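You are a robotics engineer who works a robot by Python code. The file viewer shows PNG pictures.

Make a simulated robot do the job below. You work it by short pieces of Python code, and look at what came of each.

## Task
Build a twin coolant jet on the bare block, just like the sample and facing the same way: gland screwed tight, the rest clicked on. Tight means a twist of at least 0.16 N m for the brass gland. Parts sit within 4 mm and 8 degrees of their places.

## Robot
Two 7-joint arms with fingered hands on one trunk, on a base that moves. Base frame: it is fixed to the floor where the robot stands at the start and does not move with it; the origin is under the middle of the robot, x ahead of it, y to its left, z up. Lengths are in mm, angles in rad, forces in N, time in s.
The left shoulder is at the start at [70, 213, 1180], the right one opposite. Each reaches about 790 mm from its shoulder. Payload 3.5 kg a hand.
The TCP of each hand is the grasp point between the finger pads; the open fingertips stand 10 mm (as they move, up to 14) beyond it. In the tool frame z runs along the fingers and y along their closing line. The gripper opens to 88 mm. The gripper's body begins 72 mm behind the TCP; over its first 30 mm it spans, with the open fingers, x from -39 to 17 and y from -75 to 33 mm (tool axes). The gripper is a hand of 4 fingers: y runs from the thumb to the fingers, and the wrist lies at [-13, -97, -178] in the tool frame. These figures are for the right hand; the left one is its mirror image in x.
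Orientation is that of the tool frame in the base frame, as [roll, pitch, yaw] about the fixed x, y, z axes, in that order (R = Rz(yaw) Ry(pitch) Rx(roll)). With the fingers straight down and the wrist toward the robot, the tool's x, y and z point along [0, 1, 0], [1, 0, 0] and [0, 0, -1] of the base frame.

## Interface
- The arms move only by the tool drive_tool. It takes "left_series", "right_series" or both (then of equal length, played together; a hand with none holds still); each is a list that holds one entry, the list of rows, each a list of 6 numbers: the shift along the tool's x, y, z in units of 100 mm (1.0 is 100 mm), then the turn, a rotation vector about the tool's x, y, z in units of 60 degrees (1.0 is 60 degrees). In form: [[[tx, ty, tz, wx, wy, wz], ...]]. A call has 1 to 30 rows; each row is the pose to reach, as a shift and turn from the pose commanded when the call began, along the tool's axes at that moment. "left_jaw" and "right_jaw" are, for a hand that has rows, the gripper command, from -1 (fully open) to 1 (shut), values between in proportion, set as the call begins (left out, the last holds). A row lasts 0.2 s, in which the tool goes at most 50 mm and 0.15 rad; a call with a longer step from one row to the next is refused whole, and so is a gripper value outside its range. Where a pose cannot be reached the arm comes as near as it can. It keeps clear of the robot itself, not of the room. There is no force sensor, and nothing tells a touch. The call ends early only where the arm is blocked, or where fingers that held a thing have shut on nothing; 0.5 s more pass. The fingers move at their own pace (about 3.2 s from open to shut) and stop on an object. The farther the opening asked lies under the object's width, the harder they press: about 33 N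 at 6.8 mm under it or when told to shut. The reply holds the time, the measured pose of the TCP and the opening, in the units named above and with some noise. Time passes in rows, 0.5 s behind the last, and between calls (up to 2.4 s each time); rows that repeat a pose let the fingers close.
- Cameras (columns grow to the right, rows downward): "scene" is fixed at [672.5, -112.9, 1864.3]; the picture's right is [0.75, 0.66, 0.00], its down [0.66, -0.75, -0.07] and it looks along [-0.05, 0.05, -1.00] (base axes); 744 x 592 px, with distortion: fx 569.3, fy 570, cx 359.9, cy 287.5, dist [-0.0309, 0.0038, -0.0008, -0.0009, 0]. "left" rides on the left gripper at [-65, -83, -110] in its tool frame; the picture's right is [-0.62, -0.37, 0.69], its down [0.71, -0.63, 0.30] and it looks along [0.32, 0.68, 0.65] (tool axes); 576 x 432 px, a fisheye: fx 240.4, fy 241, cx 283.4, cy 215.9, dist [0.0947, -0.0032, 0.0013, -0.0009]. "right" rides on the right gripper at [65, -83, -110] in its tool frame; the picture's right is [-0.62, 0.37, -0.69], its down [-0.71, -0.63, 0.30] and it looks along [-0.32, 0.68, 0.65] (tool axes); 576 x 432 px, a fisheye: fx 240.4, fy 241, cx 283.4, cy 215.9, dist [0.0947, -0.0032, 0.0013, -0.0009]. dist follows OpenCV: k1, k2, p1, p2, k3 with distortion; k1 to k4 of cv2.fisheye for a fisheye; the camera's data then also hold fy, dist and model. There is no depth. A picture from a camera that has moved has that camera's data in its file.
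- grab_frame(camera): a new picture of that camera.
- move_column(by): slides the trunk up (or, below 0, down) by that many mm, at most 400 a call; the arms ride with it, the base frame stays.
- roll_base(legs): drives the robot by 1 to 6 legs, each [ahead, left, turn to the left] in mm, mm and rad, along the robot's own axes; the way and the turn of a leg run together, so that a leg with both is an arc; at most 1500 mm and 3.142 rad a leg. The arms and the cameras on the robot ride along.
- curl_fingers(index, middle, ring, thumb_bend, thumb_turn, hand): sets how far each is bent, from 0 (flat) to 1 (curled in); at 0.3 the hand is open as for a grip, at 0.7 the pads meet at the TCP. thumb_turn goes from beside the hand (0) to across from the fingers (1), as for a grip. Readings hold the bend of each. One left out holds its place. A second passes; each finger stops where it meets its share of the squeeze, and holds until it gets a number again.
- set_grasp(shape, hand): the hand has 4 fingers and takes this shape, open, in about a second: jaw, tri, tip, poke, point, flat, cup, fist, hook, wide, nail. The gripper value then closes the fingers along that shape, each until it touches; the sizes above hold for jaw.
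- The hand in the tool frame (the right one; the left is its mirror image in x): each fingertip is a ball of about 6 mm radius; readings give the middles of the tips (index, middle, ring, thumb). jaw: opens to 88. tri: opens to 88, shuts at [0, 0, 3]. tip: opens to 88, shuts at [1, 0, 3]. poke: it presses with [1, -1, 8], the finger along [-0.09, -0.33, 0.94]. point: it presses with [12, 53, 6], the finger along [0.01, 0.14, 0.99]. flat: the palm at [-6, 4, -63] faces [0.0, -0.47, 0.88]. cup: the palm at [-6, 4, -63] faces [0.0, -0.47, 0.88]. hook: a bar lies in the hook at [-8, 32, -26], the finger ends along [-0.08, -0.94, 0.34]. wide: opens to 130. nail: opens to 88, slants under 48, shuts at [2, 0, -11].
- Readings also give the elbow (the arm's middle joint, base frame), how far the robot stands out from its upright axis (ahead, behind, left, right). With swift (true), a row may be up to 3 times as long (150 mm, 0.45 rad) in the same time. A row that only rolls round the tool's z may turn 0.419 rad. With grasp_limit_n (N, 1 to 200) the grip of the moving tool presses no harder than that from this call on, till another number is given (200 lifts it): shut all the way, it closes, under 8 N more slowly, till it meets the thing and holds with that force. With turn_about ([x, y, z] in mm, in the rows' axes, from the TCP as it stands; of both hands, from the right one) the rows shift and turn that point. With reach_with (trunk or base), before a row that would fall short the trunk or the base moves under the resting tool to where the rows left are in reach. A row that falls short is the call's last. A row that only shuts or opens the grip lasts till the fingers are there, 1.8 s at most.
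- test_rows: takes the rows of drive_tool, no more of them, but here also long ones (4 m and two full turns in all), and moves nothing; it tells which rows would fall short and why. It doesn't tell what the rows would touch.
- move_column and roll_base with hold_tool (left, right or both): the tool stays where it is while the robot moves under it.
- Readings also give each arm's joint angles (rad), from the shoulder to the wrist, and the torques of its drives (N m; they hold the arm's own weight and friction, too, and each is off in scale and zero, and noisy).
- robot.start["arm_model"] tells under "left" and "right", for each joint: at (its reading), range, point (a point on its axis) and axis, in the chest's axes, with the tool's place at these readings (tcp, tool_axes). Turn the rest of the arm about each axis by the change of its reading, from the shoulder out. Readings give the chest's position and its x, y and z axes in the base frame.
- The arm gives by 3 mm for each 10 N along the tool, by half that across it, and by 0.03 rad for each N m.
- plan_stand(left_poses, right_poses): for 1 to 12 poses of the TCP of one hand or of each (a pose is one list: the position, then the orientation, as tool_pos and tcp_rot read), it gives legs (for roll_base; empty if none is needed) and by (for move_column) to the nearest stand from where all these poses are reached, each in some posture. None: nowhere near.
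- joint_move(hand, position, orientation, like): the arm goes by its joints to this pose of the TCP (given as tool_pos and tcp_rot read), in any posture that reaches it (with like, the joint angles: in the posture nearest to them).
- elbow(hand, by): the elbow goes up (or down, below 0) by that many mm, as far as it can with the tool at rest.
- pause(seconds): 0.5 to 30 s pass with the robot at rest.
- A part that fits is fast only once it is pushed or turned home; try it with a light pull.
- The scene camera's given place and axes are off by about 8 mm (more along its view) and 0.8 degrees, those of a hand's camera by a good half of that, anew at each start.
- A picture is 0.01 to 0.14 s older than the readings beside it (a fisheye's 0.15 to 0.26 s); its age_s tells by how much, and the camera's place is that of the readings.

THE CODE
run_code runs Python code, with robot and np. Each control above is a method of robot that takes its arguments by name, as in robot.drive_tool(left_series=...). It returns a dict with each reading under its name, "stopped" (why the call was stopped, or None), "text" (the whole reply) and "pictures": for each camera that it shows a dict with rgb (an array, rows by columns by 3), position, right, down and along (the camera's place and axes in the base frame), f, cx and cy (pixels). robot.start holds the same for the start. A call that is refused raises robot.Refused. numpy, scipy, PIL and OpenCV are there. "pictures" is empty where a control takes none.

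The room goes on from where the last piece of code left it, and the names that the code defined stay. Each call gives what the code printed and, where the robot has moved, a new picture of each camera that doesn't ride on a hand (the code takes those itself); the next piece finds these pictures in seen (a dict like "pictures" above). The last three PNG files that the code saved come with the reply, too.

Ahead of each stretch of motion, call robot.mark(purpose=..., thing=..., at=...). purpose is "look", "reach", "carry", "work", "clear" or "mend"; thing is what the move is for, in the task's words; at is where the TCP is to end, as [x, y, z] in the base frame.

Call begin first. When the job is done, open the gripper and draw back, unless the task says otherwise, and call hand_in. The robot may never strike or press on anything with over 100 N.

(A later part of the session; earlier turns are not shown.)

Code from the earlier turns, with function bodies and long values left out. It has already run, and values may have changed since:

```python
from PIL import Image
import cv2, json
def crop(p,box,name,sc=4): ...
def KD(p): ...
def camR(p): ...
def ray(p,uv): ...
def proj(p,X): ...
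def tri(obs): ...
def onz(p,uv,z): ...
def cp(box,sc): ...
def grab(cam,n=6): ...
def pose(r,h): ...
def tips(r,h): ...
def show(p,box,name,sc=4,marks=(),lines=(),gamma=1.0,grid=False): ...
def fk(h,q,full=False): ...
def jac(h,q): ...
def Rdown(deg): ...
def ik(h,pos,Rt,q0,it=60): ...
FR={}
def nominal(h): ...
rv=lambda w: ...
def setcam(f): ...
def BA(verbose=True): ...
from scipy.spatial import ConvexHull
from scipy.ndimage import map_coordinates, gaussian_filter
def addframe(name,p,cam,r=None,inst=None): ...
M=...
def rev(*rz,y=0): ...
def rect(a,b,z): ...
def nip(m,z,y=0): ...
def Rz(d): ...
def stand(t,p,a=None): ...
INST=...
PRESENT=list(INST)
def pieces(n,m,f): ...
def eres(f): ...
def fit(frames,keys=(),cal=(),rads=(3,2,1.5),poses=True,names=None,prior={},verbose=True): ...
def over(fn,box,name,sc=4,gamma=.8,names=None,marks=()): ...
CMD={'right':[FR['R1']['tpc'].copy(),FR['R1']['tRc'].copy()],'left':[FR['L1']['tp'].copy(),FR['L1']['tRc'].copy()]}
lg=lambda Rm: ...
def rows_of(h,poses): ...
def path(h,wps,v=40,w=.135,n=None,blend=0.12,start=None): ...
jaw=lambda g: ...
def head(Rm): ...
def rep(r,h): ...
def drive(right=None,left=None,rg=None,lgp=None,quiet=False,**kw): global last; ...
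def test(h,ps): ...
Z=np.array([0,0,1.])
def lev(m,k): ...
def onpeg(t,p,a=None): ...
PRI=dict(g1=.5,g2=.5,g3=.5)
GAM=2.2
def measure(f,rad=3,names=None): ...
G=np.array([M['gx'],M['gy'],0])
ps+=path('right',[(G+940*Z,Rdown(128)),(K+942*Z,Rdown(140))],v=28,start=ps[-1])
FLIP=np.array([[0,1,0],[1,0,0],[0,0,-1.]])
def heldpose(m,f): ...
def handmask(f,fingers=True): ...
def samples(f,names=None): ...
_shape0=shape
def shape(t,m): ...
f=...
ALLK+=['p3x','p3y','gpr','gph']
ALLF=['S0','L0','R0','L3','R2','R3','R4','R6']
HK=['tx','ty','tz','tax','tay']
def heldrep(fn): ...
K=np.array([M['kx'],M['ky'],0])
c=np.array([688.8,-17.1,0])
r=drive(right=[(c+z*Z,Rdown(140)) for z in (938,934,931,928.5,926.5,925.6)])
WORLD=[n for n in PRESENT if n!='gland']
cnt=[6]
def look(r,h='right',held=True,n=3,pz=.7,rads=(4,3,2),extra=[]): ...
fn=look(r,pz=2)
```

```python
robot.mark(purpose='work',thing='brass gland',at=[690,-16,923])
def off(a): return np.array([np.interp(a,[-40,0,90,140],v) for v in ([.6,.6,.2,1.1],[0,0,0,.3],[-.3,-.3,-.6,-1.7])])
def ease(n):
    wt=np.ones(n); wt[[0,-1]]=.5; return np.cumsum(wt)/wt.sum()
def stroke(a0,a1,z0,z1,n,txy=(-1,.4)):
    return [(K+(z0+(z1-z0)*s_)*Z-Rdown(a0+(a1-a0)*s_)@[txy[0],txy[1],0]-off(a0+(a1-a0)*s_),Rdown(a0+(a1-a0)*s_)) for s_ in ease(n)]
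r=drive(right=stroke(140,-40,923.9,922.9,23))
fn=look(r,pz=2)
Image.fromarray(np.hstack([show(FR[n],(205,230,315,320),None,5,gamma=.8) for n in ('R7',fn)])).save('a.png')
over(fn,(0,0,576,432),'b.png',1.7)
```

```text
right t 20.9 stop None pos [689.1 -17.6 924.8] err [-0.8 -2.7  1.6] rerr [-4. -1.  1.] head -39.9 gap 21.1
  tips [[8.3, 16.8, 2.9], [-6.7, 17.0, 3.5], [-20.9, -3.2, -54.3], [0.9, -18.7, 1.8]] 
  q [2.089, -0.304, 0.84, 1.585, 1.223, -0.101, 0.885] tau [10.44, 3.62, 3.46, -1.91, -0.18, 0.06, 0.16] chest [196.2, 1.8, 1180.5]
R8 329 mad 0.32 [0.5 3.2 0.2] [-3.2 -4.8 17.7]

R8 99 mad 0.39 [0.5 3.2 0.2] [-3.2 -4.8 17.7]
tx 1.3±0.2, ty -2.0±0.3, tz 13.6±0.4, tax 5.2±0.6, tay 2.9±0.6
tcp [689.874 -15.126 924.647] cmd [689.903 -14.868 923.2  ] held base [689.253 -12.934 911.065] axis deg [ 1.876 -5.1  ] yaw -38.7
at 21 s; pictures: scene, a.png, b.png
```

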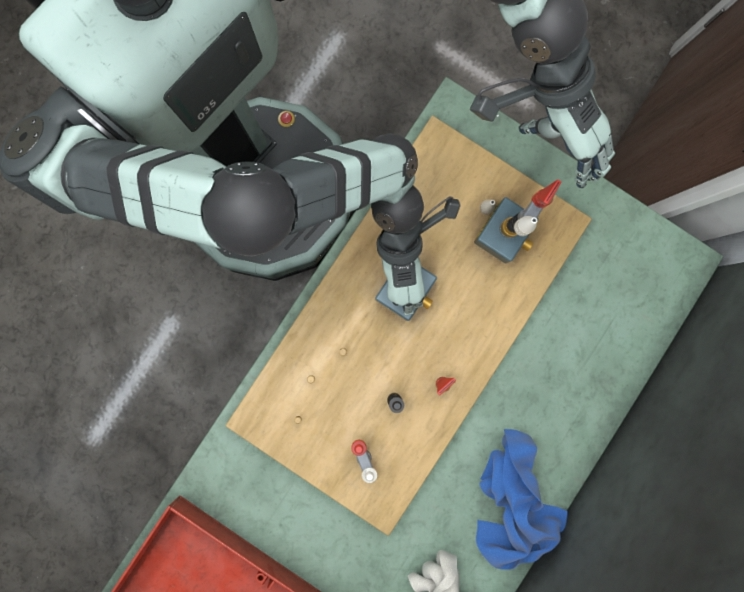

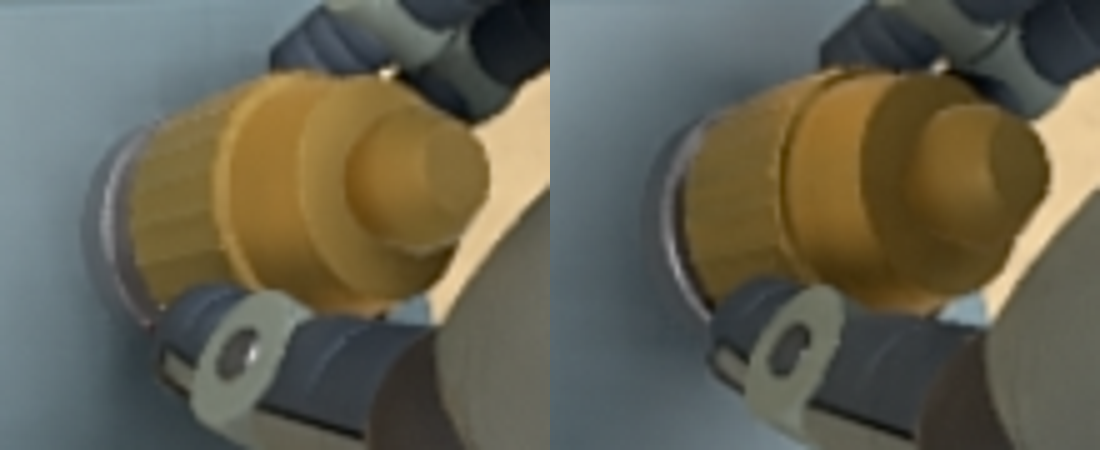

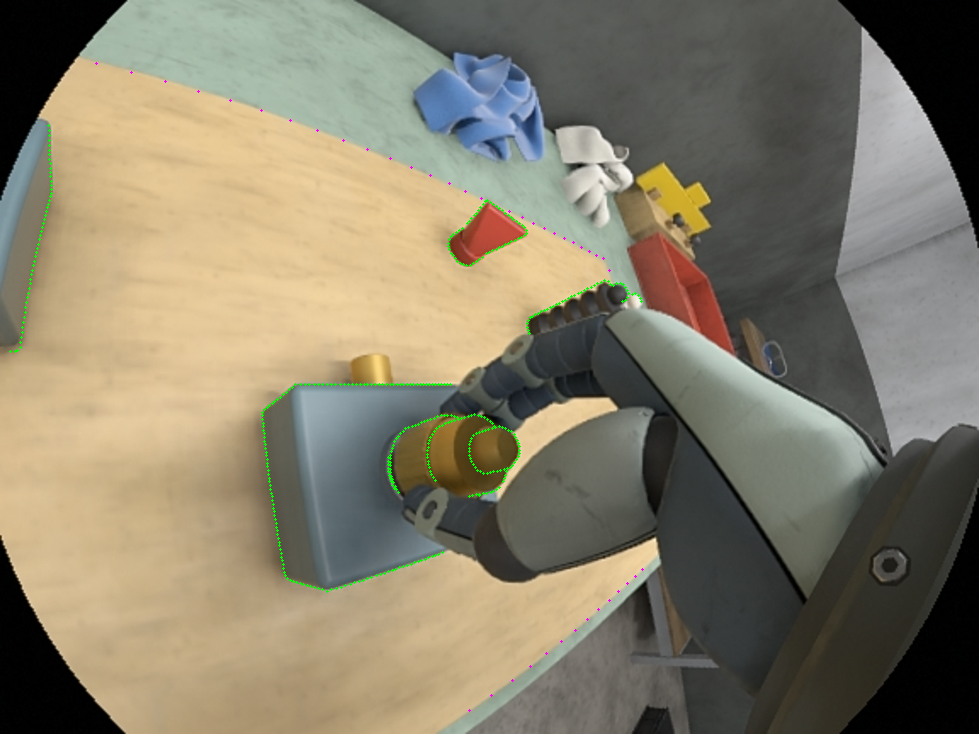

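```python
g=robot.grab_frame(camera='right'); print(g['text'],g['taken'],g['pictures']['right']['age_s'],g['pictures']['right']['position'],FR['R8']['gpos'])
M.update(tx=-1,ty=.4,tz=14.4,tax=0,tay=0)
M['gz']=910.; INST['mg']=('gland',lambda m,f:(np.array([m['kx'],m['ky'],m['gz']]),Rz(0)))
fn=look(r,held=False,extra=['mg']); FR[fn]['sr']=.02; FR[fn]['sp']=2; FR[fn]['near']=('mg',); fit([fn],names=WORLD)
fit([fn],['gz'],poses=False,names=['mg'])
FR['R7']['inst']=WORLD+['mg'];FR['R7']['near']=('mg',); fit(['R7'],['gz'],poses=False,names=['mg'])
print(M['zb']+M['kh']+M['wh'])
```

```text
taken  0.176 [ 667.3   84.6 1033.6] [ 667.3   84.6 1033.6]
R9 322 mad 0.31 [0.5 3.2 0.2] [-3.2 -4.8 17.4]

tcp [689.868 -15.136 924.63 ] cmd [689.903 -14.868 923.2  ] rerr [-7.7 -6.8 19.9]
R9 353 mad 0.15 [0.5 3.2 0. ] [-5.9 -5.5 22. ]

R9 97 mad 0.33 [0.5 3.2 0. ] [-5.9 -5.5 22. ]
gz 910.5±0.1
R7 107 mad 0.50 [-0.7 -0.   0.9] [ 0.4  0.7 -0.7]
gz 911.5±0.1
906.759842359651
at 21 s; pictures: none, as the robot has not moved
```

```python
for i in range(5):
    p=grab('right',1); f=addframe('T',p,'right',r,inst=WORLD+['mg']); f['sr']=.02; f['sp']=2; f['d']=FR['R9']['d'].copy(); fit(['T'],names=WORLD,verbose=False); print(p['age_s'],f['d'][:3].round(1),(f['d'][3:]*1000).round(1))
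for n in ('R0','R2','R3','R4','R5','R6','R7','R9'):
    f=FR[n]; p,Rm=fk('right',f['q']); A=np.array(f['r']['chest axes']).T; tp,tR=pose(f['r'],'right'); print(n,(f['tpc']-p).round(1),(lg(f['tRc']@Rm.T)*1000).round(1),'| read-vis',(tp-f['tpc']).round(1),(2*f['tp']-tp-f['tpc']).round(1),(lg(tR@f['tRc'].T)*1000).round(1),'|',f['r']['chest position'],(lg(A)*1000).round(1))
Lx=grab('left',3); show(Lx,(440,100,576,260),'a.png',5)
```

```text
0.176 [0.5 3.2 0. ] [-5.9 -5.5 22. ]
0.176 [0.5 3.2 0. ] [-6.  -5.6 22. ]
0.176 [0.5 3.2 0. ] [-5.7 -5.5 22. ]
0.176 [0.5 3.2 0. ] [-5.9 -5.5 22. ]
0.176 [0.5 3.2 0. ] [-5.8 -5.6 22. ]
R0 [   4.3    0.2 1177. ] [-0.   4.4 -0.6] | read-vis [ 1.3 -0.3  0.1] [ 0.7  1.4 -2. ] [-0.1  0.5  0.8] | [3.6, 0.5, 1179.7] [-0.2  2.4  0. ]
R2 [ 199.3    0.6 1177.1] [-1.2  3.9 -0.7] | read-vis [0.2 0.6 0.6] [-0.4 -0.1 -1.2] [ 0.1  1.  -0.5] | [195.2, -1.3, 1178.9] [-0.3  2.1  0.9]
R3 [ 198.9    1.3 1175.4] [-0.5  5.   1.3] | read-vis [-0.2  0.6 -0.1] [-0.2 -0.4 -0.8] [ 0.9  1.7 -1. ] | [197.7, -0.7, 1180.3] [-0.2  3.3  0.9]
R4 [ 198.6    0.1 1175. ] [-2.5  7.4 -0.2] | read-vis [-0.4 -0.6  1.2] [-0.3 -0.6 -0.5] [-0.5 -1.4 -0.2] | [197.9, -0.7, 1180.3] [-0.2  3.5  0.9]
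R5 [ 199.     2.  1174.8] [-0.8  6.9  0.7] | read-vis [0.4 0.3 1.6] [ 0.2 -2.6 -0.1] [-0.5 -1.8 -0.9] | [198.0, -0.6, 1180.3] [-0.2  3.6  0.9]
R6 [ 198.5    1.2 1175. ] [-2.5  8.1  0.1] | read-vis [-0.2 -0.5  1.3] [-0.3 -1.  -0.7] [-0.9 -1.7  1.6] | [198.1, -0.3, 1180.3] [-0.5  3.7  0.9]
R7 [ 199.4    1.1 1175.3] [-0.4  8.5  0.3] | read-vis [1.  0.9 0. ] [ 0.3 -0.9 -1.8] [-2.4 -2.3  0.1] | [199.8, 1.0, 1179.1] [-1.   4.6  1. ]
R9 [ 198.5    2.3 1176.4] [-8.3 -0.4 21.3] | read-vis [-0.7 -2.5  0.3] [-0.3 -3.9 -0.4] [  6.6   6.1 -23.2] | [196.2, 1.8, 1180.5] [-0.9  2.8  0.8]
at 21 s; pictures: a.png
```

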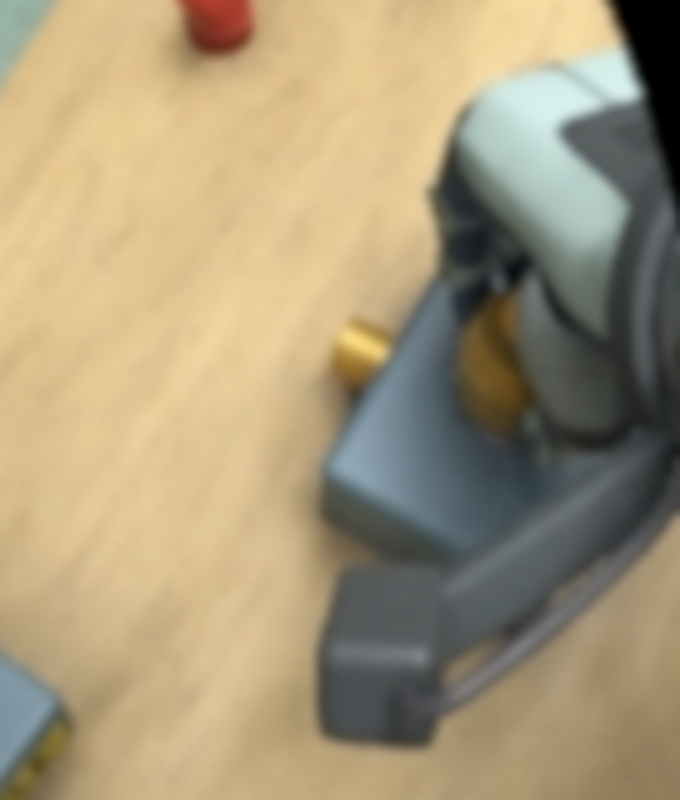

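```python
def off(a): return np.array([np.interp(a,[-40,0,90,140,165],v) for v in ([.3,.6,.2,1.1,1.3],[-.8,0,0,.3,.5],[0,-.2,-.6,-1.7,-2])])
def swingback(a0,a1,z1):
    p0=CMD['right'][0]; p1=K+z1*Z-off(a1); ps=[(p0,Rdown(a0)),(p0,Rdown(a0+7))]
    n=int(np.ceil((a1-a0-18)/19))
    ps+=[(p0,Rdown(a)) for a in np.linspace(a0+7,a1-11,n+1)[1:]]
    return ps+[(p0*.3+p1*.7,Rdown(a1-3)),(p1,Rdown(a1))]
r=drive(right=swingback(-40,160,924),rg=42)
def lookg(r):
    cnt[0]+=1; fn='R%d'%cnt[0]; f=addframe(fn,grab('right',3),'right',r,inst=WORLD+['mg']); f['sr']=.006; f['sp']=1.2; f['near']=('mg',)
    fit([fn],rads=(6,4,3,2),names=WORLD); fit([fn],['gz'],poses=False,names=['mg'],verbose=False); print('gz %.1f'%M['gz'],'tcp',f['tpc'],'cmd',CMD['right'][0],'rerr',(lg(f['tRc']@CMD['right'][1].T)*1000).round(1)); return fn
fn=lookg(r)
over(fn,(150,170,370,360),'a.png',4)
```

```text
right t 25.5 stop None pos [688.9 -15.5 926.2] err [-0.   0.9  0.3] rerr [-4.  2. -1.] head 159.9 gap 42.5
  tips [[8.8, 26.9, 3.4], [-7.4, 26.5, 2.6], [-21.0, -6.1, -46.2], [0.2, -27.9, 2.5]] 
  q [1.829, -0.12, 0.379, 0.883, -0.463, -1.482, -2.033] tau [16.82, 1.95, 1.9, -3.43, -0.35, -0.1, 0.09] chest [197.4, 0.7, 1180.6]
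R10 304 mad 0.23 [-0.7 -0.2 -1.2] [ 4.4  3.8 -0.5]

gz 910.2 tcp [688.224 -16.036 924.162] cmd [688.907 -16.351 925.94 ] rerr [ 1.4  6.2 -1.8]
at 26 s; pictures: scene, a.png
```

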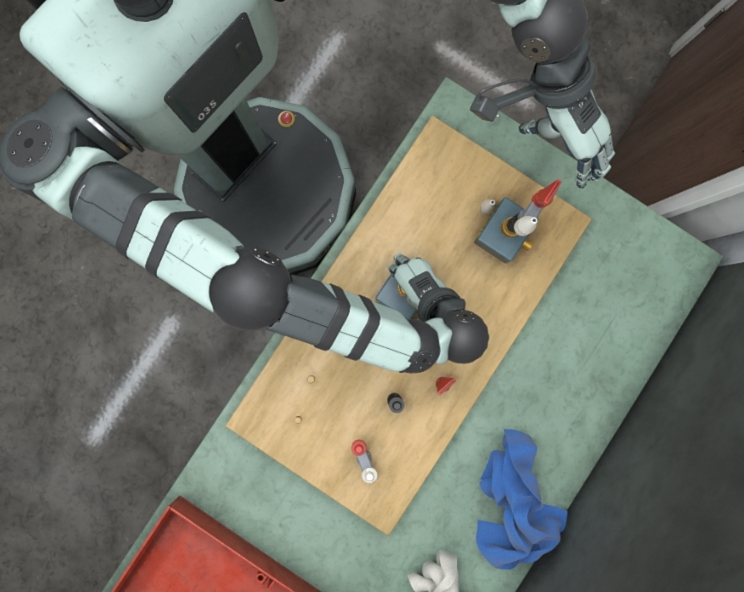

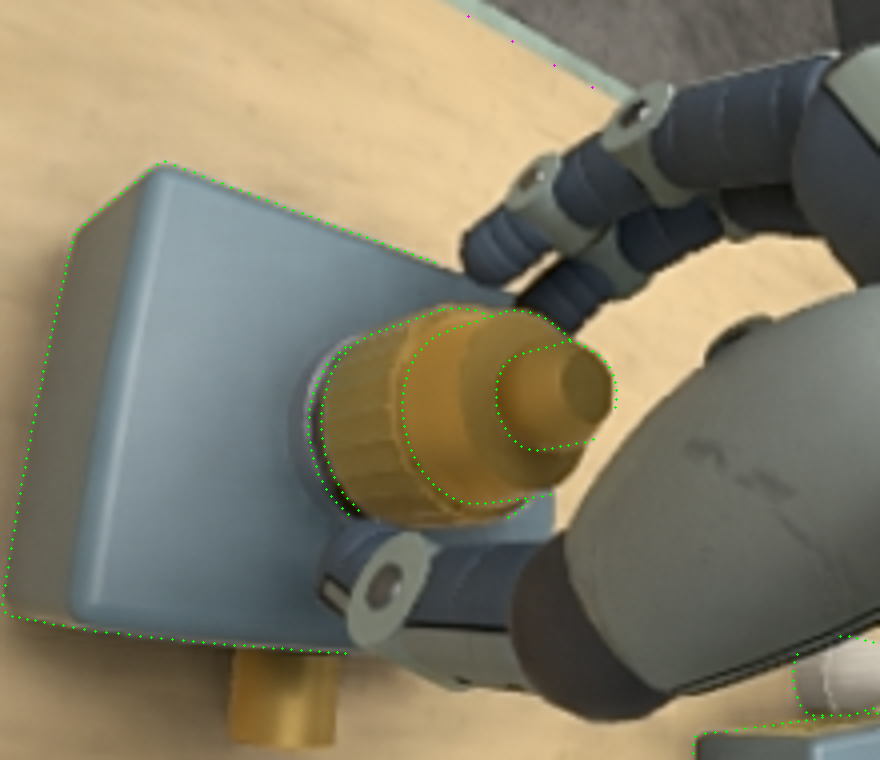

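```python
def off(a): return np.array([np.interp(a,[-40,0,90,140,160],v) for v in ([.3,.6,.2,.6,0],[-.8,0,0,.3,.3],[0,-.2,-.6,-1.7,-1.8])])
ps=stroke(160,-40,924,922.3,25,txy=(0,-.2))
r=drive(right=[tuple(CMD['right'])]+ps+[ps[-1]],rg=0)
fn=lookg(r)
Image.fromarray(np.hstack([show(FR[n],(205,230,315,320),None,5,gamma=.8) for n in ('R9',fn)])).save('a.png')
```

```text
right t 32.4 stop None pos [690.7 -17.4 925.3] err [ 0.7 -2.2  3. ] rerr [ -3. -11.  -4.] head -40.2 gap 20.5
  tips [[7.5, 17.4, 4.2], [-7.5, 16.2, 3.0], [-21.2, -3.6, -55.1], [-0.2, -19.3, 2.3]] 
  q [2.091, -0.307, 0.836, 1.592, 1.223, -0.094, 0.904] tau [9.85, 2.78, 3.24, -1.28, 0.02, -0.51, 0.03] chest [198.1, 1.5, 1181.0]
R11 368 mad 0.16 [ 0.1  2.4 -0.7] [3.2 4.4 3.1]

gz 909.8 tcp [690.671 -15.838 924.059] cmd [690.02 -15.22 922.3 ] rerr [-0.6 -8.5 -0.4]
at 32 s; pictures: scene, a.png
```

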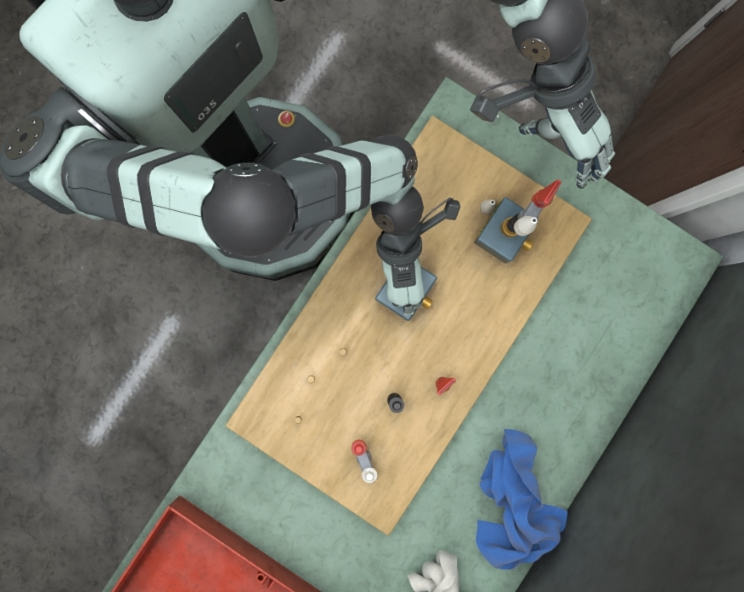

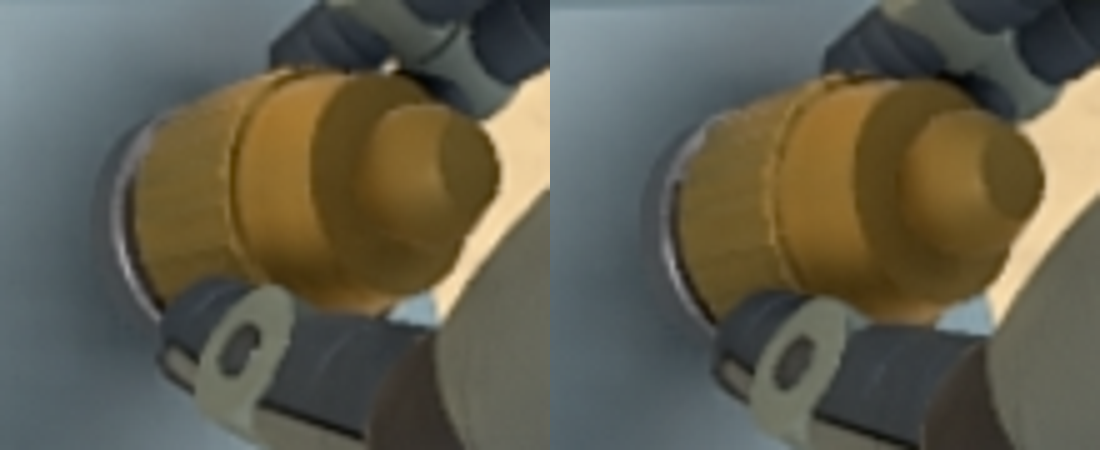

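```python
def swingback(a0,a1,z1):
    p0=CMD['right'][0]; p1=K+z1*Z-off(a1)+[.4,0,0]; ps=[(p0,Rdown(a0)),(p0,Rdown(a0+7))]
    n=int(np.ceil((a1-a0-18)/19))
    ps+=[(p0,Rdown(a)) for a in np.linspace(a0+7,a1-11,n+1)[1:]]
    return ps+[(p0*.3+p1*.7,Rdown(a1-3)),(p1,Rdown(a1))]
def cycle(z,a1=160,a2=-40,n=25):
    r=drive(right=swingback(head(CMD['right'][1]),a1,z),rg=42); f1=lookg(r)
    ps=stroke(a1,a2,z,z-.9,n,txy=(0,-.2))
    r=drive(right=[tuple(CMD['right'])]+ps+[ps[-1]],rg=0); f2=lookg(r)
    return f1,f2
f1,f2=cycle(923.3)
Image.fromarray(np.vstack([np.hstack([show(FR[n],(205,230,315,320),None,5,gamma=.8) for n in ns]) for ns in (('R10',f1),('R11',f2))])).save('a.png')
```

```text
right t 36.5 stop None pos [691.4 -17.2 925.9] err [ 0.8 -1.   0.8] rerr [-1. -5.  4.] head 160.2 gap 42.8
  tips [[8.3, 26.8, 1.9], [-8.1, 27.2, 2.2], [-21.2, -5.6, -47.4], [0.4, -28.6, 1.8]] 
  q [1.831, -0.119, 0.374, 0.885, -0.473, -1.477, -2.033] tau [16.8, 1.32, 1.73, -3.3, -0.41, -0.07, 0.14] chest [197.3, 0.3, 1179.5]
R12 289 mad 0.21 [-0.7 -0.1 -1.8] [  4.3   7.2 -24. ]

gz 909.2 tcp [689.778 -17.089 923.182] cmd [690.567 -16.191 925.1  ] rerr [  4.1   3.  -20.4]
right t 43.2 stop None pos [690.4 -16.  924.9] err [ 0.4 -0.8  2.5] rerr [-2. -8. -1.] head -40.0 gap 20.8
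  tips [[7.2, 17.3, 2.8], [-8.5, 17.1, 4.6], [-21.6, -2.9, -54.8], [0.6, -19.0, 1.7]] 
  q [2.096, -0.311, 0.833, 1.59, 1.216, -0.105, 0.901] tau [9.81, 4.44, 2.21, -0.62, 0.93, -0.8, 0.02] chest [198.2, 2.0, 1179.4]
R13 362 mad 0.24 [-0.4  1.8 -0.3] [-2.9 -5.  14.2]

gz 909.1 tcp [690.987 -13.936 924.115] cmd [690.02 -15.22 922.4 ] rerr [ -6.1 -13.9  13.2]
at 43 s; pictures: scene, a.png
```

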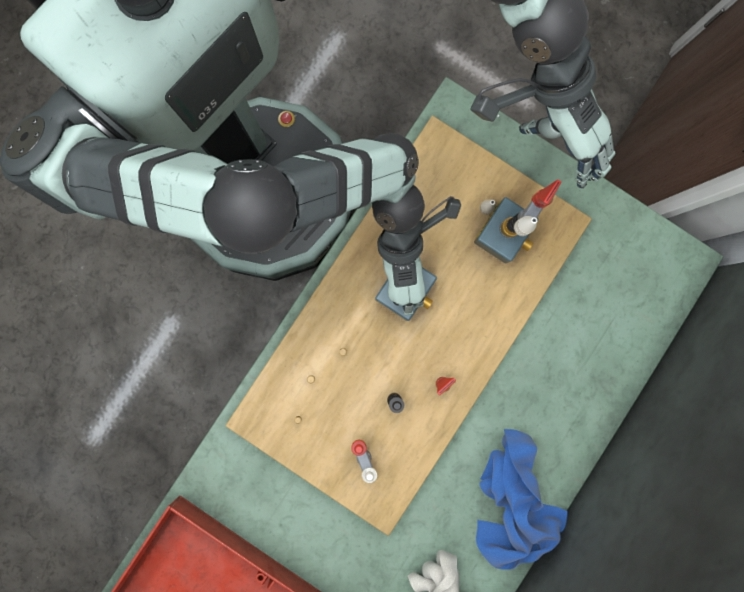

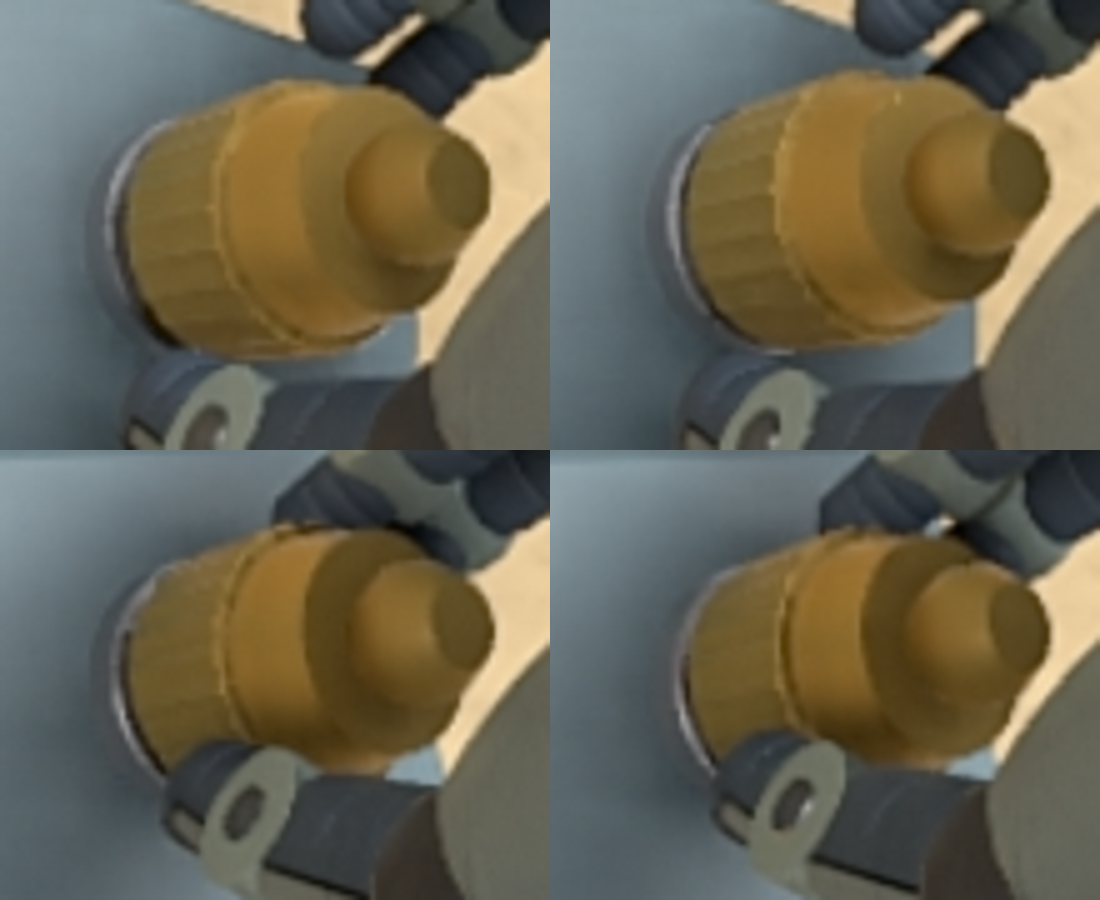

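```python
f1,f2=cycle(922.8)
Image.fromarray(np.vstack([np.hstack([show(FR[n],(205,230,315,320),None,5,gamma=.8) for n in ns]) for ns in (('R12',f1),('R13',f2))])).save('a.png')
```

```text
right t 47.3 stop None pos [690.3 -15.7 925.6] err [-0.3  0.5  1. ] rerr [ 1. -1.  2.] head 160.1 gap 42.8
  tips [[7.0, 27.7, 3.8], [-6.8, 27.0, 2.6], [-21.2, -5.8, -46.9], [-0.2, -27.6, 2.0]] 
  q [1.829, -0.119, 0.382, 0.88, -0.45, -1.485, -2.047] tau [16.17, 1.43, 1.75, -3.88, -0.48, -0.24, 0.1] chest [197.4, 0.7, 1178.5]
R14 282 mad 0.23 [-0.1  0.1 -1.6] [  4.2   7.1 -39. ]

gz 908.2 tcp [689.833 -16.395 923.377] cmd [690.567 -16.191 924.6  ] rerr [  5.    8.2 -37.2]
right t 53.9 stop None pos [690.9 -15.6 923.7] err [ 0.9 -0.4  1.8] rerr [-3. -5.  0.] head -40.0 gap 22.9
  tips [[7.8, 18.4, 3.5], [-7.8, 17.9, 3.2], [-21.7, -3.3, -54.9], [-0.9, -17.8, 2.2]] 
  q [2.084, -0.304, 0.845, 1.583, 1.23, -0.096, 0.89] tau [11.14, 3.79, 1.91, -1.67, 0.98, -0.1, 0.09] chest [197.0, 1.4, 1178.7]
R15 358 mad 0.14 [-0.9  1.7  0.1] [-0.4 -1.   7.5]

gz 908.1 tcp [690.292 -14.007 922.896] cmd [690.02 -15.22 921.9 ] rerr [-3.5 -6.5  7.2]
at 54 s; pictures: scene, a.png
```

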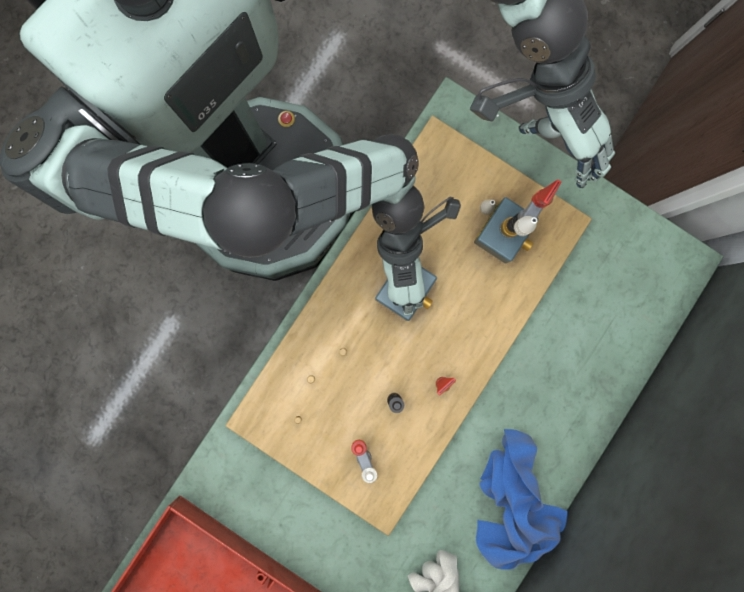

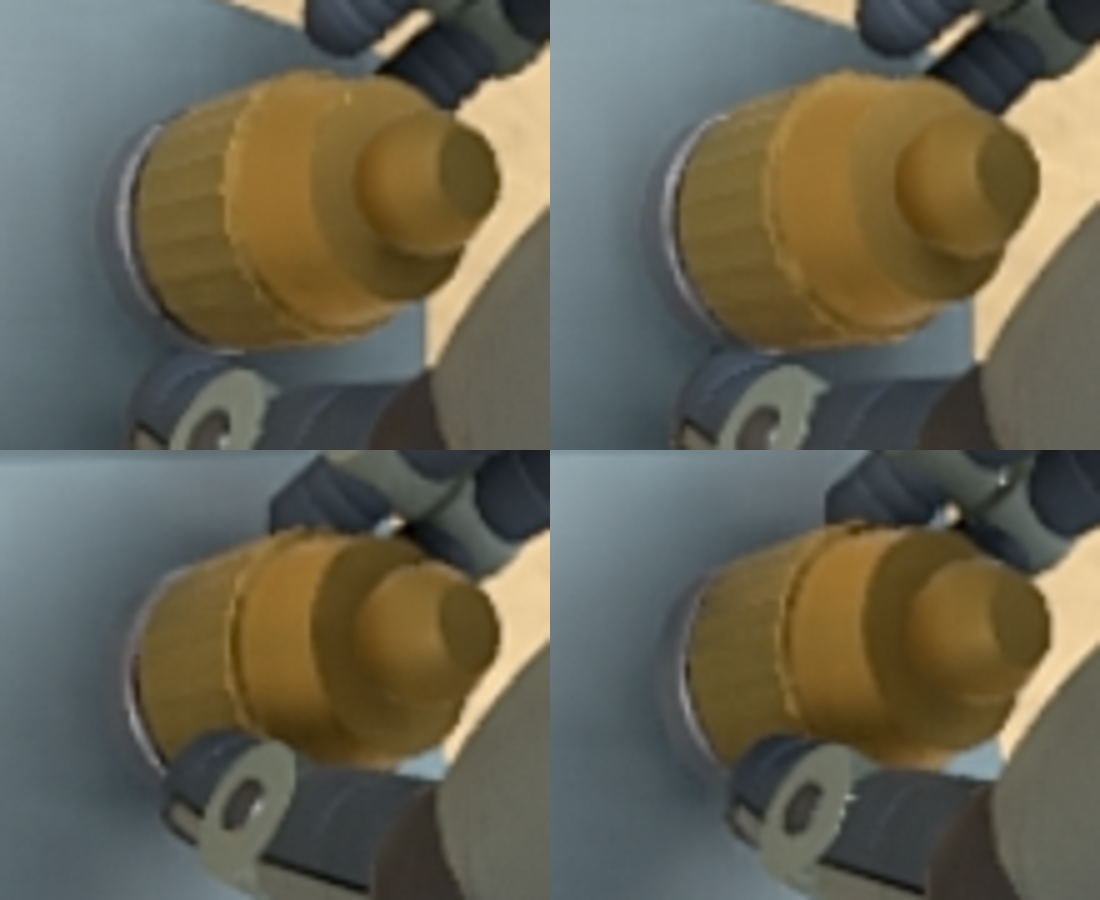

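```python
def knurl(fn,N=None):
    f=FR[fn]; keep={k:M[k] for k in ('kx','ky','gz')}
    fit([fn],['kx','ky','gz'],poses=False,names=['mg'],verbose=False,prior=dict(kx=.4,ky=.4)); c=np.array([M['kx'],M['ky'],M['gz']]); M.update(keep)
    d=f['position']-c; a0=np.degrees(np.arctan2(d[1],d[0])); A=a0+np.arange(-55,25,.5); zs=np.arange(3,12,.25)
    X=np.array([[c+[15.7*np.cos(np.radians(a)),15.7*np.sin(np.radians(a)),z] for a in A] for z in zs]); uv=proj(f,X.reshape(-1,3))
    im=map_coordinates(f['img'][...,:2].mean(-1),[uv[:,1],uv[:,0]],order=3).reshape(len(zs),-1); pr=im.mean(0); pr=pr-gaussian_filter(pr,14,mode='nearest'); pr*=np.hanning(len(pr))**.5
    sp={n:(pr*np.exp(1j*n*np.radians(A))).sum()/len(A) for n in range(14,50)}
    n=N or max(sp,key=lambda k:abs(sp[k])); ph=np.degrees(np.angle(sp[n]))/n%(360/n); hd=head(f['tRc'])
    print(fn,'N',n,'amp %.2f world phase %.1f hand phase %.1f head %.1f'%(abs(sp[n]),ph,(ph-hd)%(360/n),hd)); return im
for n in ('R7','R9','R10','R11','R12','R13','R14','R15'): knurl(n)
r=drive(right=swingback(-40,160,922),rg=42); f1=lookg(r); knurl(f1)
ps=stroke(160,92.5,922,921.7,9,txy=(0,-.2))
r=drive(right=[tuple(CMD['right'])]+ps+[ps[-1]],rg=0); f2=lookg(r); knurl(f2)
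Image.fromarray(np.hstack([show(FR[n],(205,230,315,320),None,5,gamma=.8) for n in (f1,f2)])).save('a.png')
```

```text
R7 N 24 amp 0.81 world phase 12.9 hand phase 7.9 head 140.0
R9 N 19 amp 0.47 world phase 6.9 hand phase 7.6 head -38.6
R10 N 24 amp 0.54 world phase 13.0 hand phase 3.1 head 159.9
R11 N 29 amp 0.34 world phase 1.0 hand phase 3.8 head -40.0
R12 N 23 amp 1.07 world phase 12.7 hand phase 10.4 head 158.8
R13 N 18 amp 0.40 world phase 12.7 hand phase 11.9 head -39.2
R14 N 23 amp 0.78 world phase 8.9 hand phase 7.6 head 157.9
R15 N 31 amp 0.25 world phase 2.2 hand phase 7.0 head -39.6
right t 58.1 stop None pos [692.  -16.3 922.8] err [ 1.4 -0.1 -1. ] rerr [ 1.  0. -0.] head 160.0 gap 42.3
  tips [[7.8, 27.5, 2.9], [-6.7, 26.8, 2.4], [-20.8, -5.3, -47.3], [0.5, -27.8, 1.6]] 
  q [1.82, -0.12, 0.377, 0.874, -0.461, -1.484, -2.04] tau [17.04, 1.23, 2.33, -3.37, -0.32, -0.19, 0.16] chest [197.8, 0.8, 1179.4]
R16 286 mad 0.21 [-1.3  0.  -0.8] [  7.4   1.8 -10.7]

gz 907.4 tcp [690.066 -16.33  921.988] cmd [690.567 -16.191 923.8  ] rerr [  7.4   2.8 -10.4]
R16 N 24 amp 0.85 world phase 2.2 hand phase 7.8 head 159.4
right t 61.5 stop None pos [689.5 -16.3 922.3] err [-0.4 -0.6 -0.1] rerr [-0. -3. -1.] head 92.4 gap 20.4
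  tips [[8.1, 15.8, 2.9], [-7.2, 16.7, 3.8], [-21.0, -4.8, -54.5], [0.4, -19.0, 3.3]] 
  q [2.075, 0.192, 0.501, 1.58, -0.138, -0.527, -1.456] tau [13.92, 1.41, 2.98, -1.69, -0.52, -0.36, 0.2] chest [197.3, 1.0, 1178.9]
R17 364 mad 0.16 [-1.4  1.4  0.9] [-0.8  1.  26. ]

gz 908.7 tcp [688.479 -15.628 922.863] cmd [689.938 -15.707 922.355] rerr [-0.7 -3.  25.7]
R17 N 24 amp 0.40 world phase 3.1 hand phase 14.1 head 94.0
at 62 s; pictures: scene, a.png
```

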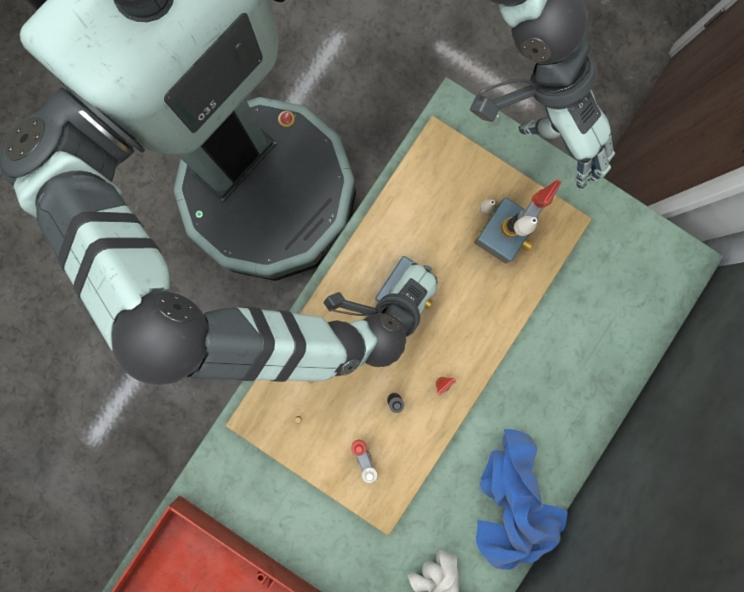

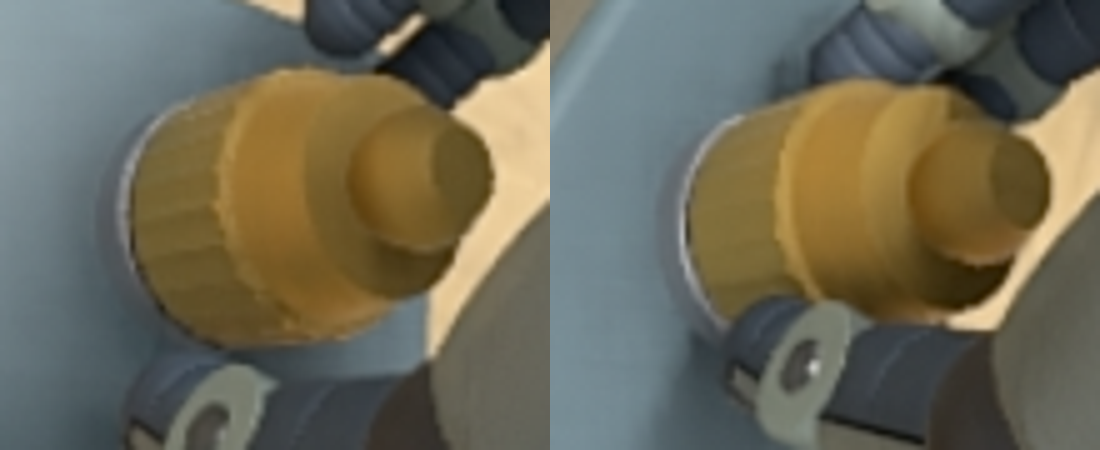

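```python
ims=[knurl(n,24) for n in ('R10','R12','R14','R16','R17','R9','R11','R13','R15')]
A_=np.vstack([np.clip(128+12*(i-gaussian_filter(i,(3,14),mode='nearest')),0,255) for i in ims]); Image.fromarray(A_.astype(np.uint8)).resize((480,650)).save('a.png')
def gravreg(h,q):
    pos,Rt,P,A=fk(h,q,True); up=np.array([0,0,9.81]); cols=[]
    def pm(x,upto): return np.array([A[i]@np.cross((x-P[i])/1000,up) if i<upto else 0 for i in range(7)])
    cols=[pm((P[2]+P[3])/2,3),pm(P[3],3),pm((P[3]+P[4])/2,4),pm(P[5],5),pm(P[6],6),pm(pos+Rt@[0,-50,-100],7)]
    for k in range(3): cols.append((pm(pos+Rt[:,k]*20,7)-pm(pos,7)))
    return np.c_[np.array(cols).T,np.diag([.5,.5,.3,.3,.1,.1,.05])]
SG=np.array([.4,.35,.25,.25,.08,.08,.03])
def gfit(rs,h='right'):
    X=np.vstack([gravreg(h,r_[h+'_joint angles'])/SG[:,None] for r_ in rs]); y=np.concatenate([np.array(r_[h+'_joint torques'])/SG for r_ in rs])
    th=np.linalg.solve(X.T@X+np.eye(X.shape[1]),X.T@y); print('gfit',th.round(2),((X@th-y).reshape(-1,7)*SG).std(0)); return th
FREE=[FR[n]['r'] for n in ('R0','R1','R2','R3','R4','R6','R10','R12','R14','R16')]
TH={'right':gfit(FREE)}
def wrench(r_,h='right'):
    q=r_[h+'_joint angles']; d=np.array(r_[h+'_joint torques'])-gravreg(h,q)@TH[h]; J=jac(h,q)[0]; J[:3]/=1000
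    X=J.T/SG[:,None]; C=np.linalg.inv(X.T@X+np.diag(1/np.array([30,30,50,.15,.15,.5])**2)); return C@X.T@(d/SG),np.sqrt(np.diag(C))
for n in ('R5','R7','R9','R10','R11','R13','R15','R16','R17'): print(n,*wrench(FR[n]['r']))
```

```text
R10 N 24 amp 0.54 world phase 13.0 hand phase 3.1 head 159.9
R12 N 24 amp 1.05 world phase 9.2 hand phase 0.3 head 158.8
R14 N 24 amp 0.78 world phase 5.4 hand phase 12.5 head 157.9
R16 N 24 amp 0.85 world phase 2.2 hand phase 7.8 head 159.4
R17 N 24 amp 0.40 world phase 3.1 hand phase 14.1 head 94.0
R9 N 24 amp 0.16 world phase 12.6 hand phase 6.1 head -38.6
R11 N 24 amp 0.06 world phase 11.3 hand phase 6.3 head -40.0
R13 N 24 amp 0.19 world phase 8.6 hand phase 2.9 head -39.2
R15 N 24 amp 0.07 world phase 14.0 hand phase 8.6 head -39.6
gfit [ 0.7   1.26  1.79  0.16  0.45  0.5  -0.05  0.23 -0.04  0.15  0.6  -0.31  1.08  0.04  0.85  1.41] [0.336 0.341 0.213 0.19  0.07  0.057 0.028]
R5 [-0.435  0.2    0.167 -0.005 -0.018  0.023] [0.69  0.525 0.672 0.115 0.141 0.072]
R7 [-2.477 -0.783  2.162 -0.004 -0.015 -0.029] [0.699 0.564 0.647 0.111 0.147 0.074]
R9 [-0.65   2.034 -4.062 -0.002  0.009 -0.101] [0.759 0.577 0.869 0.137 0.117 0.086]
R10 [ 0.232 -0.562 -0.323  0.088  0.008 -0.041] [0.77  0.552 0.65  0.126 0.145 0.079]
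R11 [-3.149  1.201 -4.101 -0.103  0.038 -0.12 ] [0.764 0.579 0.871 0.137 0.117 0.087]
R13 [-4.21  -2.527 -3.078  0.009  0.039 -0.14 ] [0.763 0.578 0.872 0.137 0.117 0.086]
R15 [-1.321 -1.54  -2.451 -0.105 -0.052 -0.123] [0.759 0.578 0.868 0.137 0.117 0.086]
R16 [-0.496  0.279  0.504 -0.007  0.03  -0.063] [0.771 0.551 0.651 0.126 0.145 0.08 ]
R17 [-1.962 -1.779 -0.448  0.114  0.044 -0.043] [0.731 0.635 0.793 0.125 0.133 0.082]
at 62 s; pictures: a.png
```

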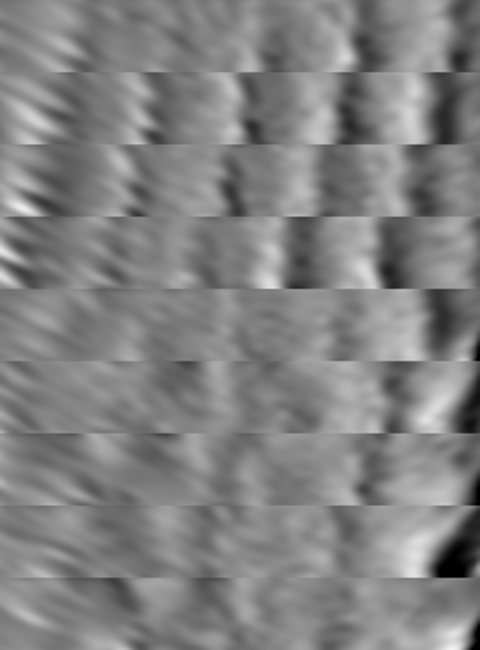

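```python
def kn(ns,name='a.png'):
    ims=[knurl(n,24) for n in ns]
    A_=np.vstack([np.clip(128+14*(i-gaussian_filter(i,(3,14),mode='nearest')),0,255) for i in ims]); im=Image.fromarray(A_.astype(np.uint8)).resize((480,450)).convert('RGB')
    Image.fromarray(np.hstack([im,show(FR[ns[-1]],(205,230,315,320),None,5,gamma=.8)])).save(name)
r=drive(right=stroke(92.5,55,921.9,921.9,6,txy=(0,-.2))); f3=lookg(r); print(*wrench(r)); kn(['R16','R17',f3])
```

```text
right t 63.2 stop None pos [690.  -16.4 922.2] err [ 0.1 -0.7 -0.1] rerr [ 6. -7. -3.] head 54.8 gap 20.1
  tips [[7.4, 16.1, 3.8], [-7.2, 16.7, 3.8], [-21.0, -4.8, -54.5], [1.2, -18.7, 1.5]] 
  q [2.149, 0.239, 0.581, 1.859, 0.093, 0.037, -0.953] tau [13.12, 0.31, 3.74, -0.47, -0.41, -0.17, 0.19] chest [197.6, 1.4, 1179.2]
R18 615 mad 0.23 [-0.6  1.3  1. ] [-0.9 -1.8  7.3]

gz 907.7 tcp [689.014 -15.625 922.441] cmd [689.926 -15.728 922.344] rerr [ 5.7 -8.7  6. ]
[-3.352 -0.697 -0.311 -0.115 -0.097 -0.171] [0.809 0.745 1.033 0.127 0.122 0.081]
R16 N 24 amp 0.85 world phase 2.1 hand phase 7.7 head 159.4
R17 N 24 amp 0.40 world phase 3.1 hand phase 14.1 head 94.0
R18 N 24 amp 0.17 world phase 0.8 hand phase 5.5 head 55.3
at 63 s; pictures: scene, a.png
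```

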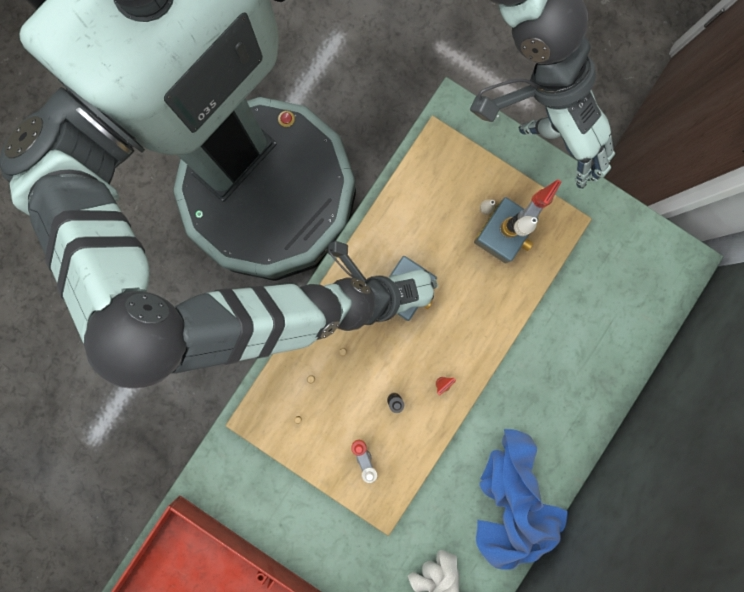

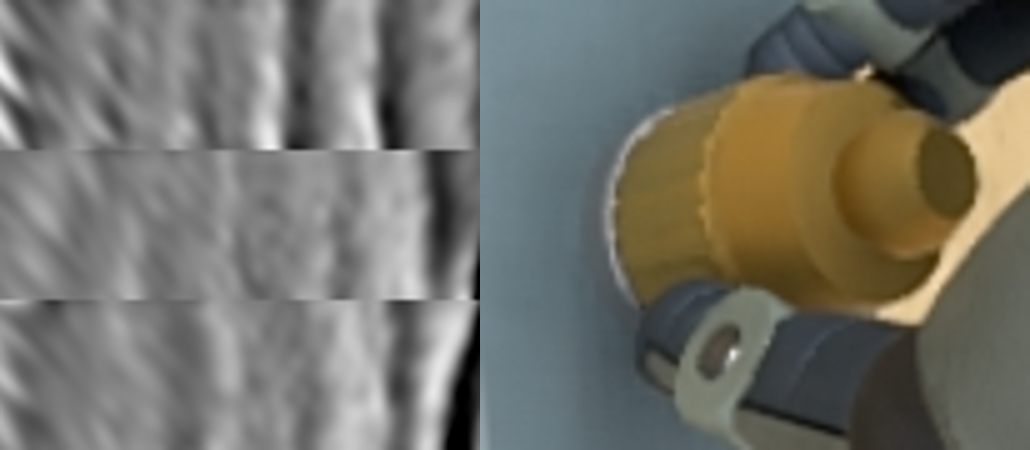

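```python
r=drive(right=[tuple(CMD['right'])]+stroke(55,10,921.9,921.8,9,txy=(0,-.2)),rg=0,grasp_limit_n=200); f4=lookg(r); print(*wrench(r)); kn(['R17',f3,f4])
```

```text
right t 65.6 stop None pos [688.6 -22.7 921.3] err [-1.2 -6.8 -0.7] rerr [-5. -5.  2.] head 10.1 gap 17.3
  tips [[7.4, 20.3, 3.9], [-11.9, 6.7, 1.2], [-21.0, -4.8, -54.5], [7.1, -15.8, 1.5]] 
  q [2.187, 0.007, 0.721, 1.943, 0.663, 0.326, 0.072] tau [13.51, 0.91, 6.45, -3.9, -2.01, 1.57, 0.41] chest [195.8, -0.5, 1179.2]
R19 382 mad 0.26 [-1.1  0.5 -0.1] [-6.1  2.9  2. ]

gz 908.1 tcp [687.804 -22.491 920.951] cmd [689.808 -15.857 922.044] rerr [-11.1  -1.4   4.2]
[ 4.058  9.124 -1.72  -0.031 -0.096 -0.054] [0.85  0.626 1.093 0.13  0.121 0.089]
R17 N 24 amp 0.40 world phase 3.0 hand phase 14.1 head 94.0
R18 N 24 amp 0.17 world phase 0.8 hand phase 5.5 head 55.3
R19 N 24 amp 0.35 world phase 13.0 hand phase 2.8 head 10.2
at 66 s; pictures: scene, a.png
```

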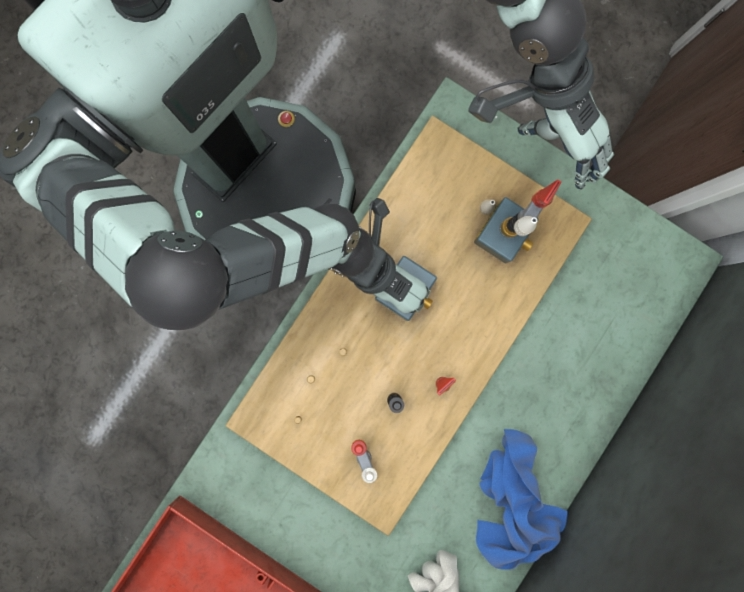

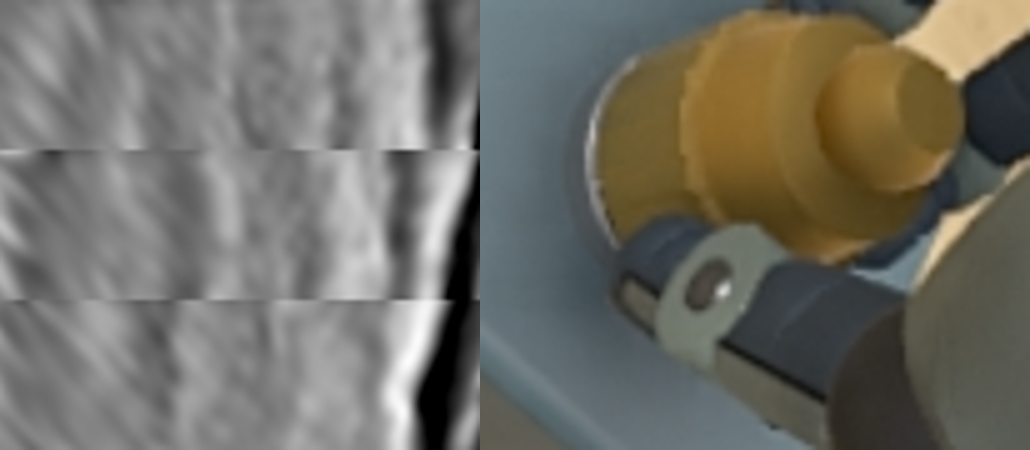

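```python
p=grab('right',12); FR['R19']['img']=p['img']; FR['R19'].pop(('lin',GAM),None)
over('R19',(170,160,370,350),'a.png',5)
def strip(fn):
    f=FR[fn]; keep={k:M[k] for k in ('kx','ky','gz')}; M['gz']=907.8
    fit([fn],['kx','ky','gz'],poses=False,names=['mg'],verbose=False,prior=dict(kx=.6,ky=.6)); c=np.array([M['kx'],M['ky'],M['gz']]); M.update(keep); print(fn,c)
    d=f['position']-c; a0=np.degrees(np.arctan2(d[1],d[0])); a0=round(a0/15)*15; A=a0+np.arange(-60,45,.125); zs=np.arange(20,0,-.125)
    X=c+np.stack(np.broadcast_arrays(15.7*np.cos(np.radians(A))[None],15.7*np.sin(np.radians(A))[None],zs[:,None]),-1); uv=proj(f,X.reshape(-1,3))
    im=map_coordinates(f['img'][...,:2].mean(-1),[uv[:,1],uv[:,0]],order=3).reshape(len(zs),-1)
    im=np.clip(128+9*(im-gaussian_filter(im,(0,50),mode='nearest')),0,255); im[:5,::120]=255; return im
Image.fromarray(np.vstack([strip(n) for n in ('R13','R14','R15','R16','R17','R18','R19')]).astype(np.uint8)).save('b.png')
print(last['right_bend'])
```

```text
R13 [689.95  -15.2   909.678]
R14 [690.179 -16.331 908.555]
R15 [689.988 -15.036 908.939]
R16 [689.823 -16.153 907.504]
R17 [690.13  -15.989 908.827]
R18 [689.869 -16.015 907.969]
R19 [690.043 -16.127 908.103]
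[0.55, 0.7, 1.0, 0.59, 0.97]
at 66 s; pictures: a.png, b.png
```

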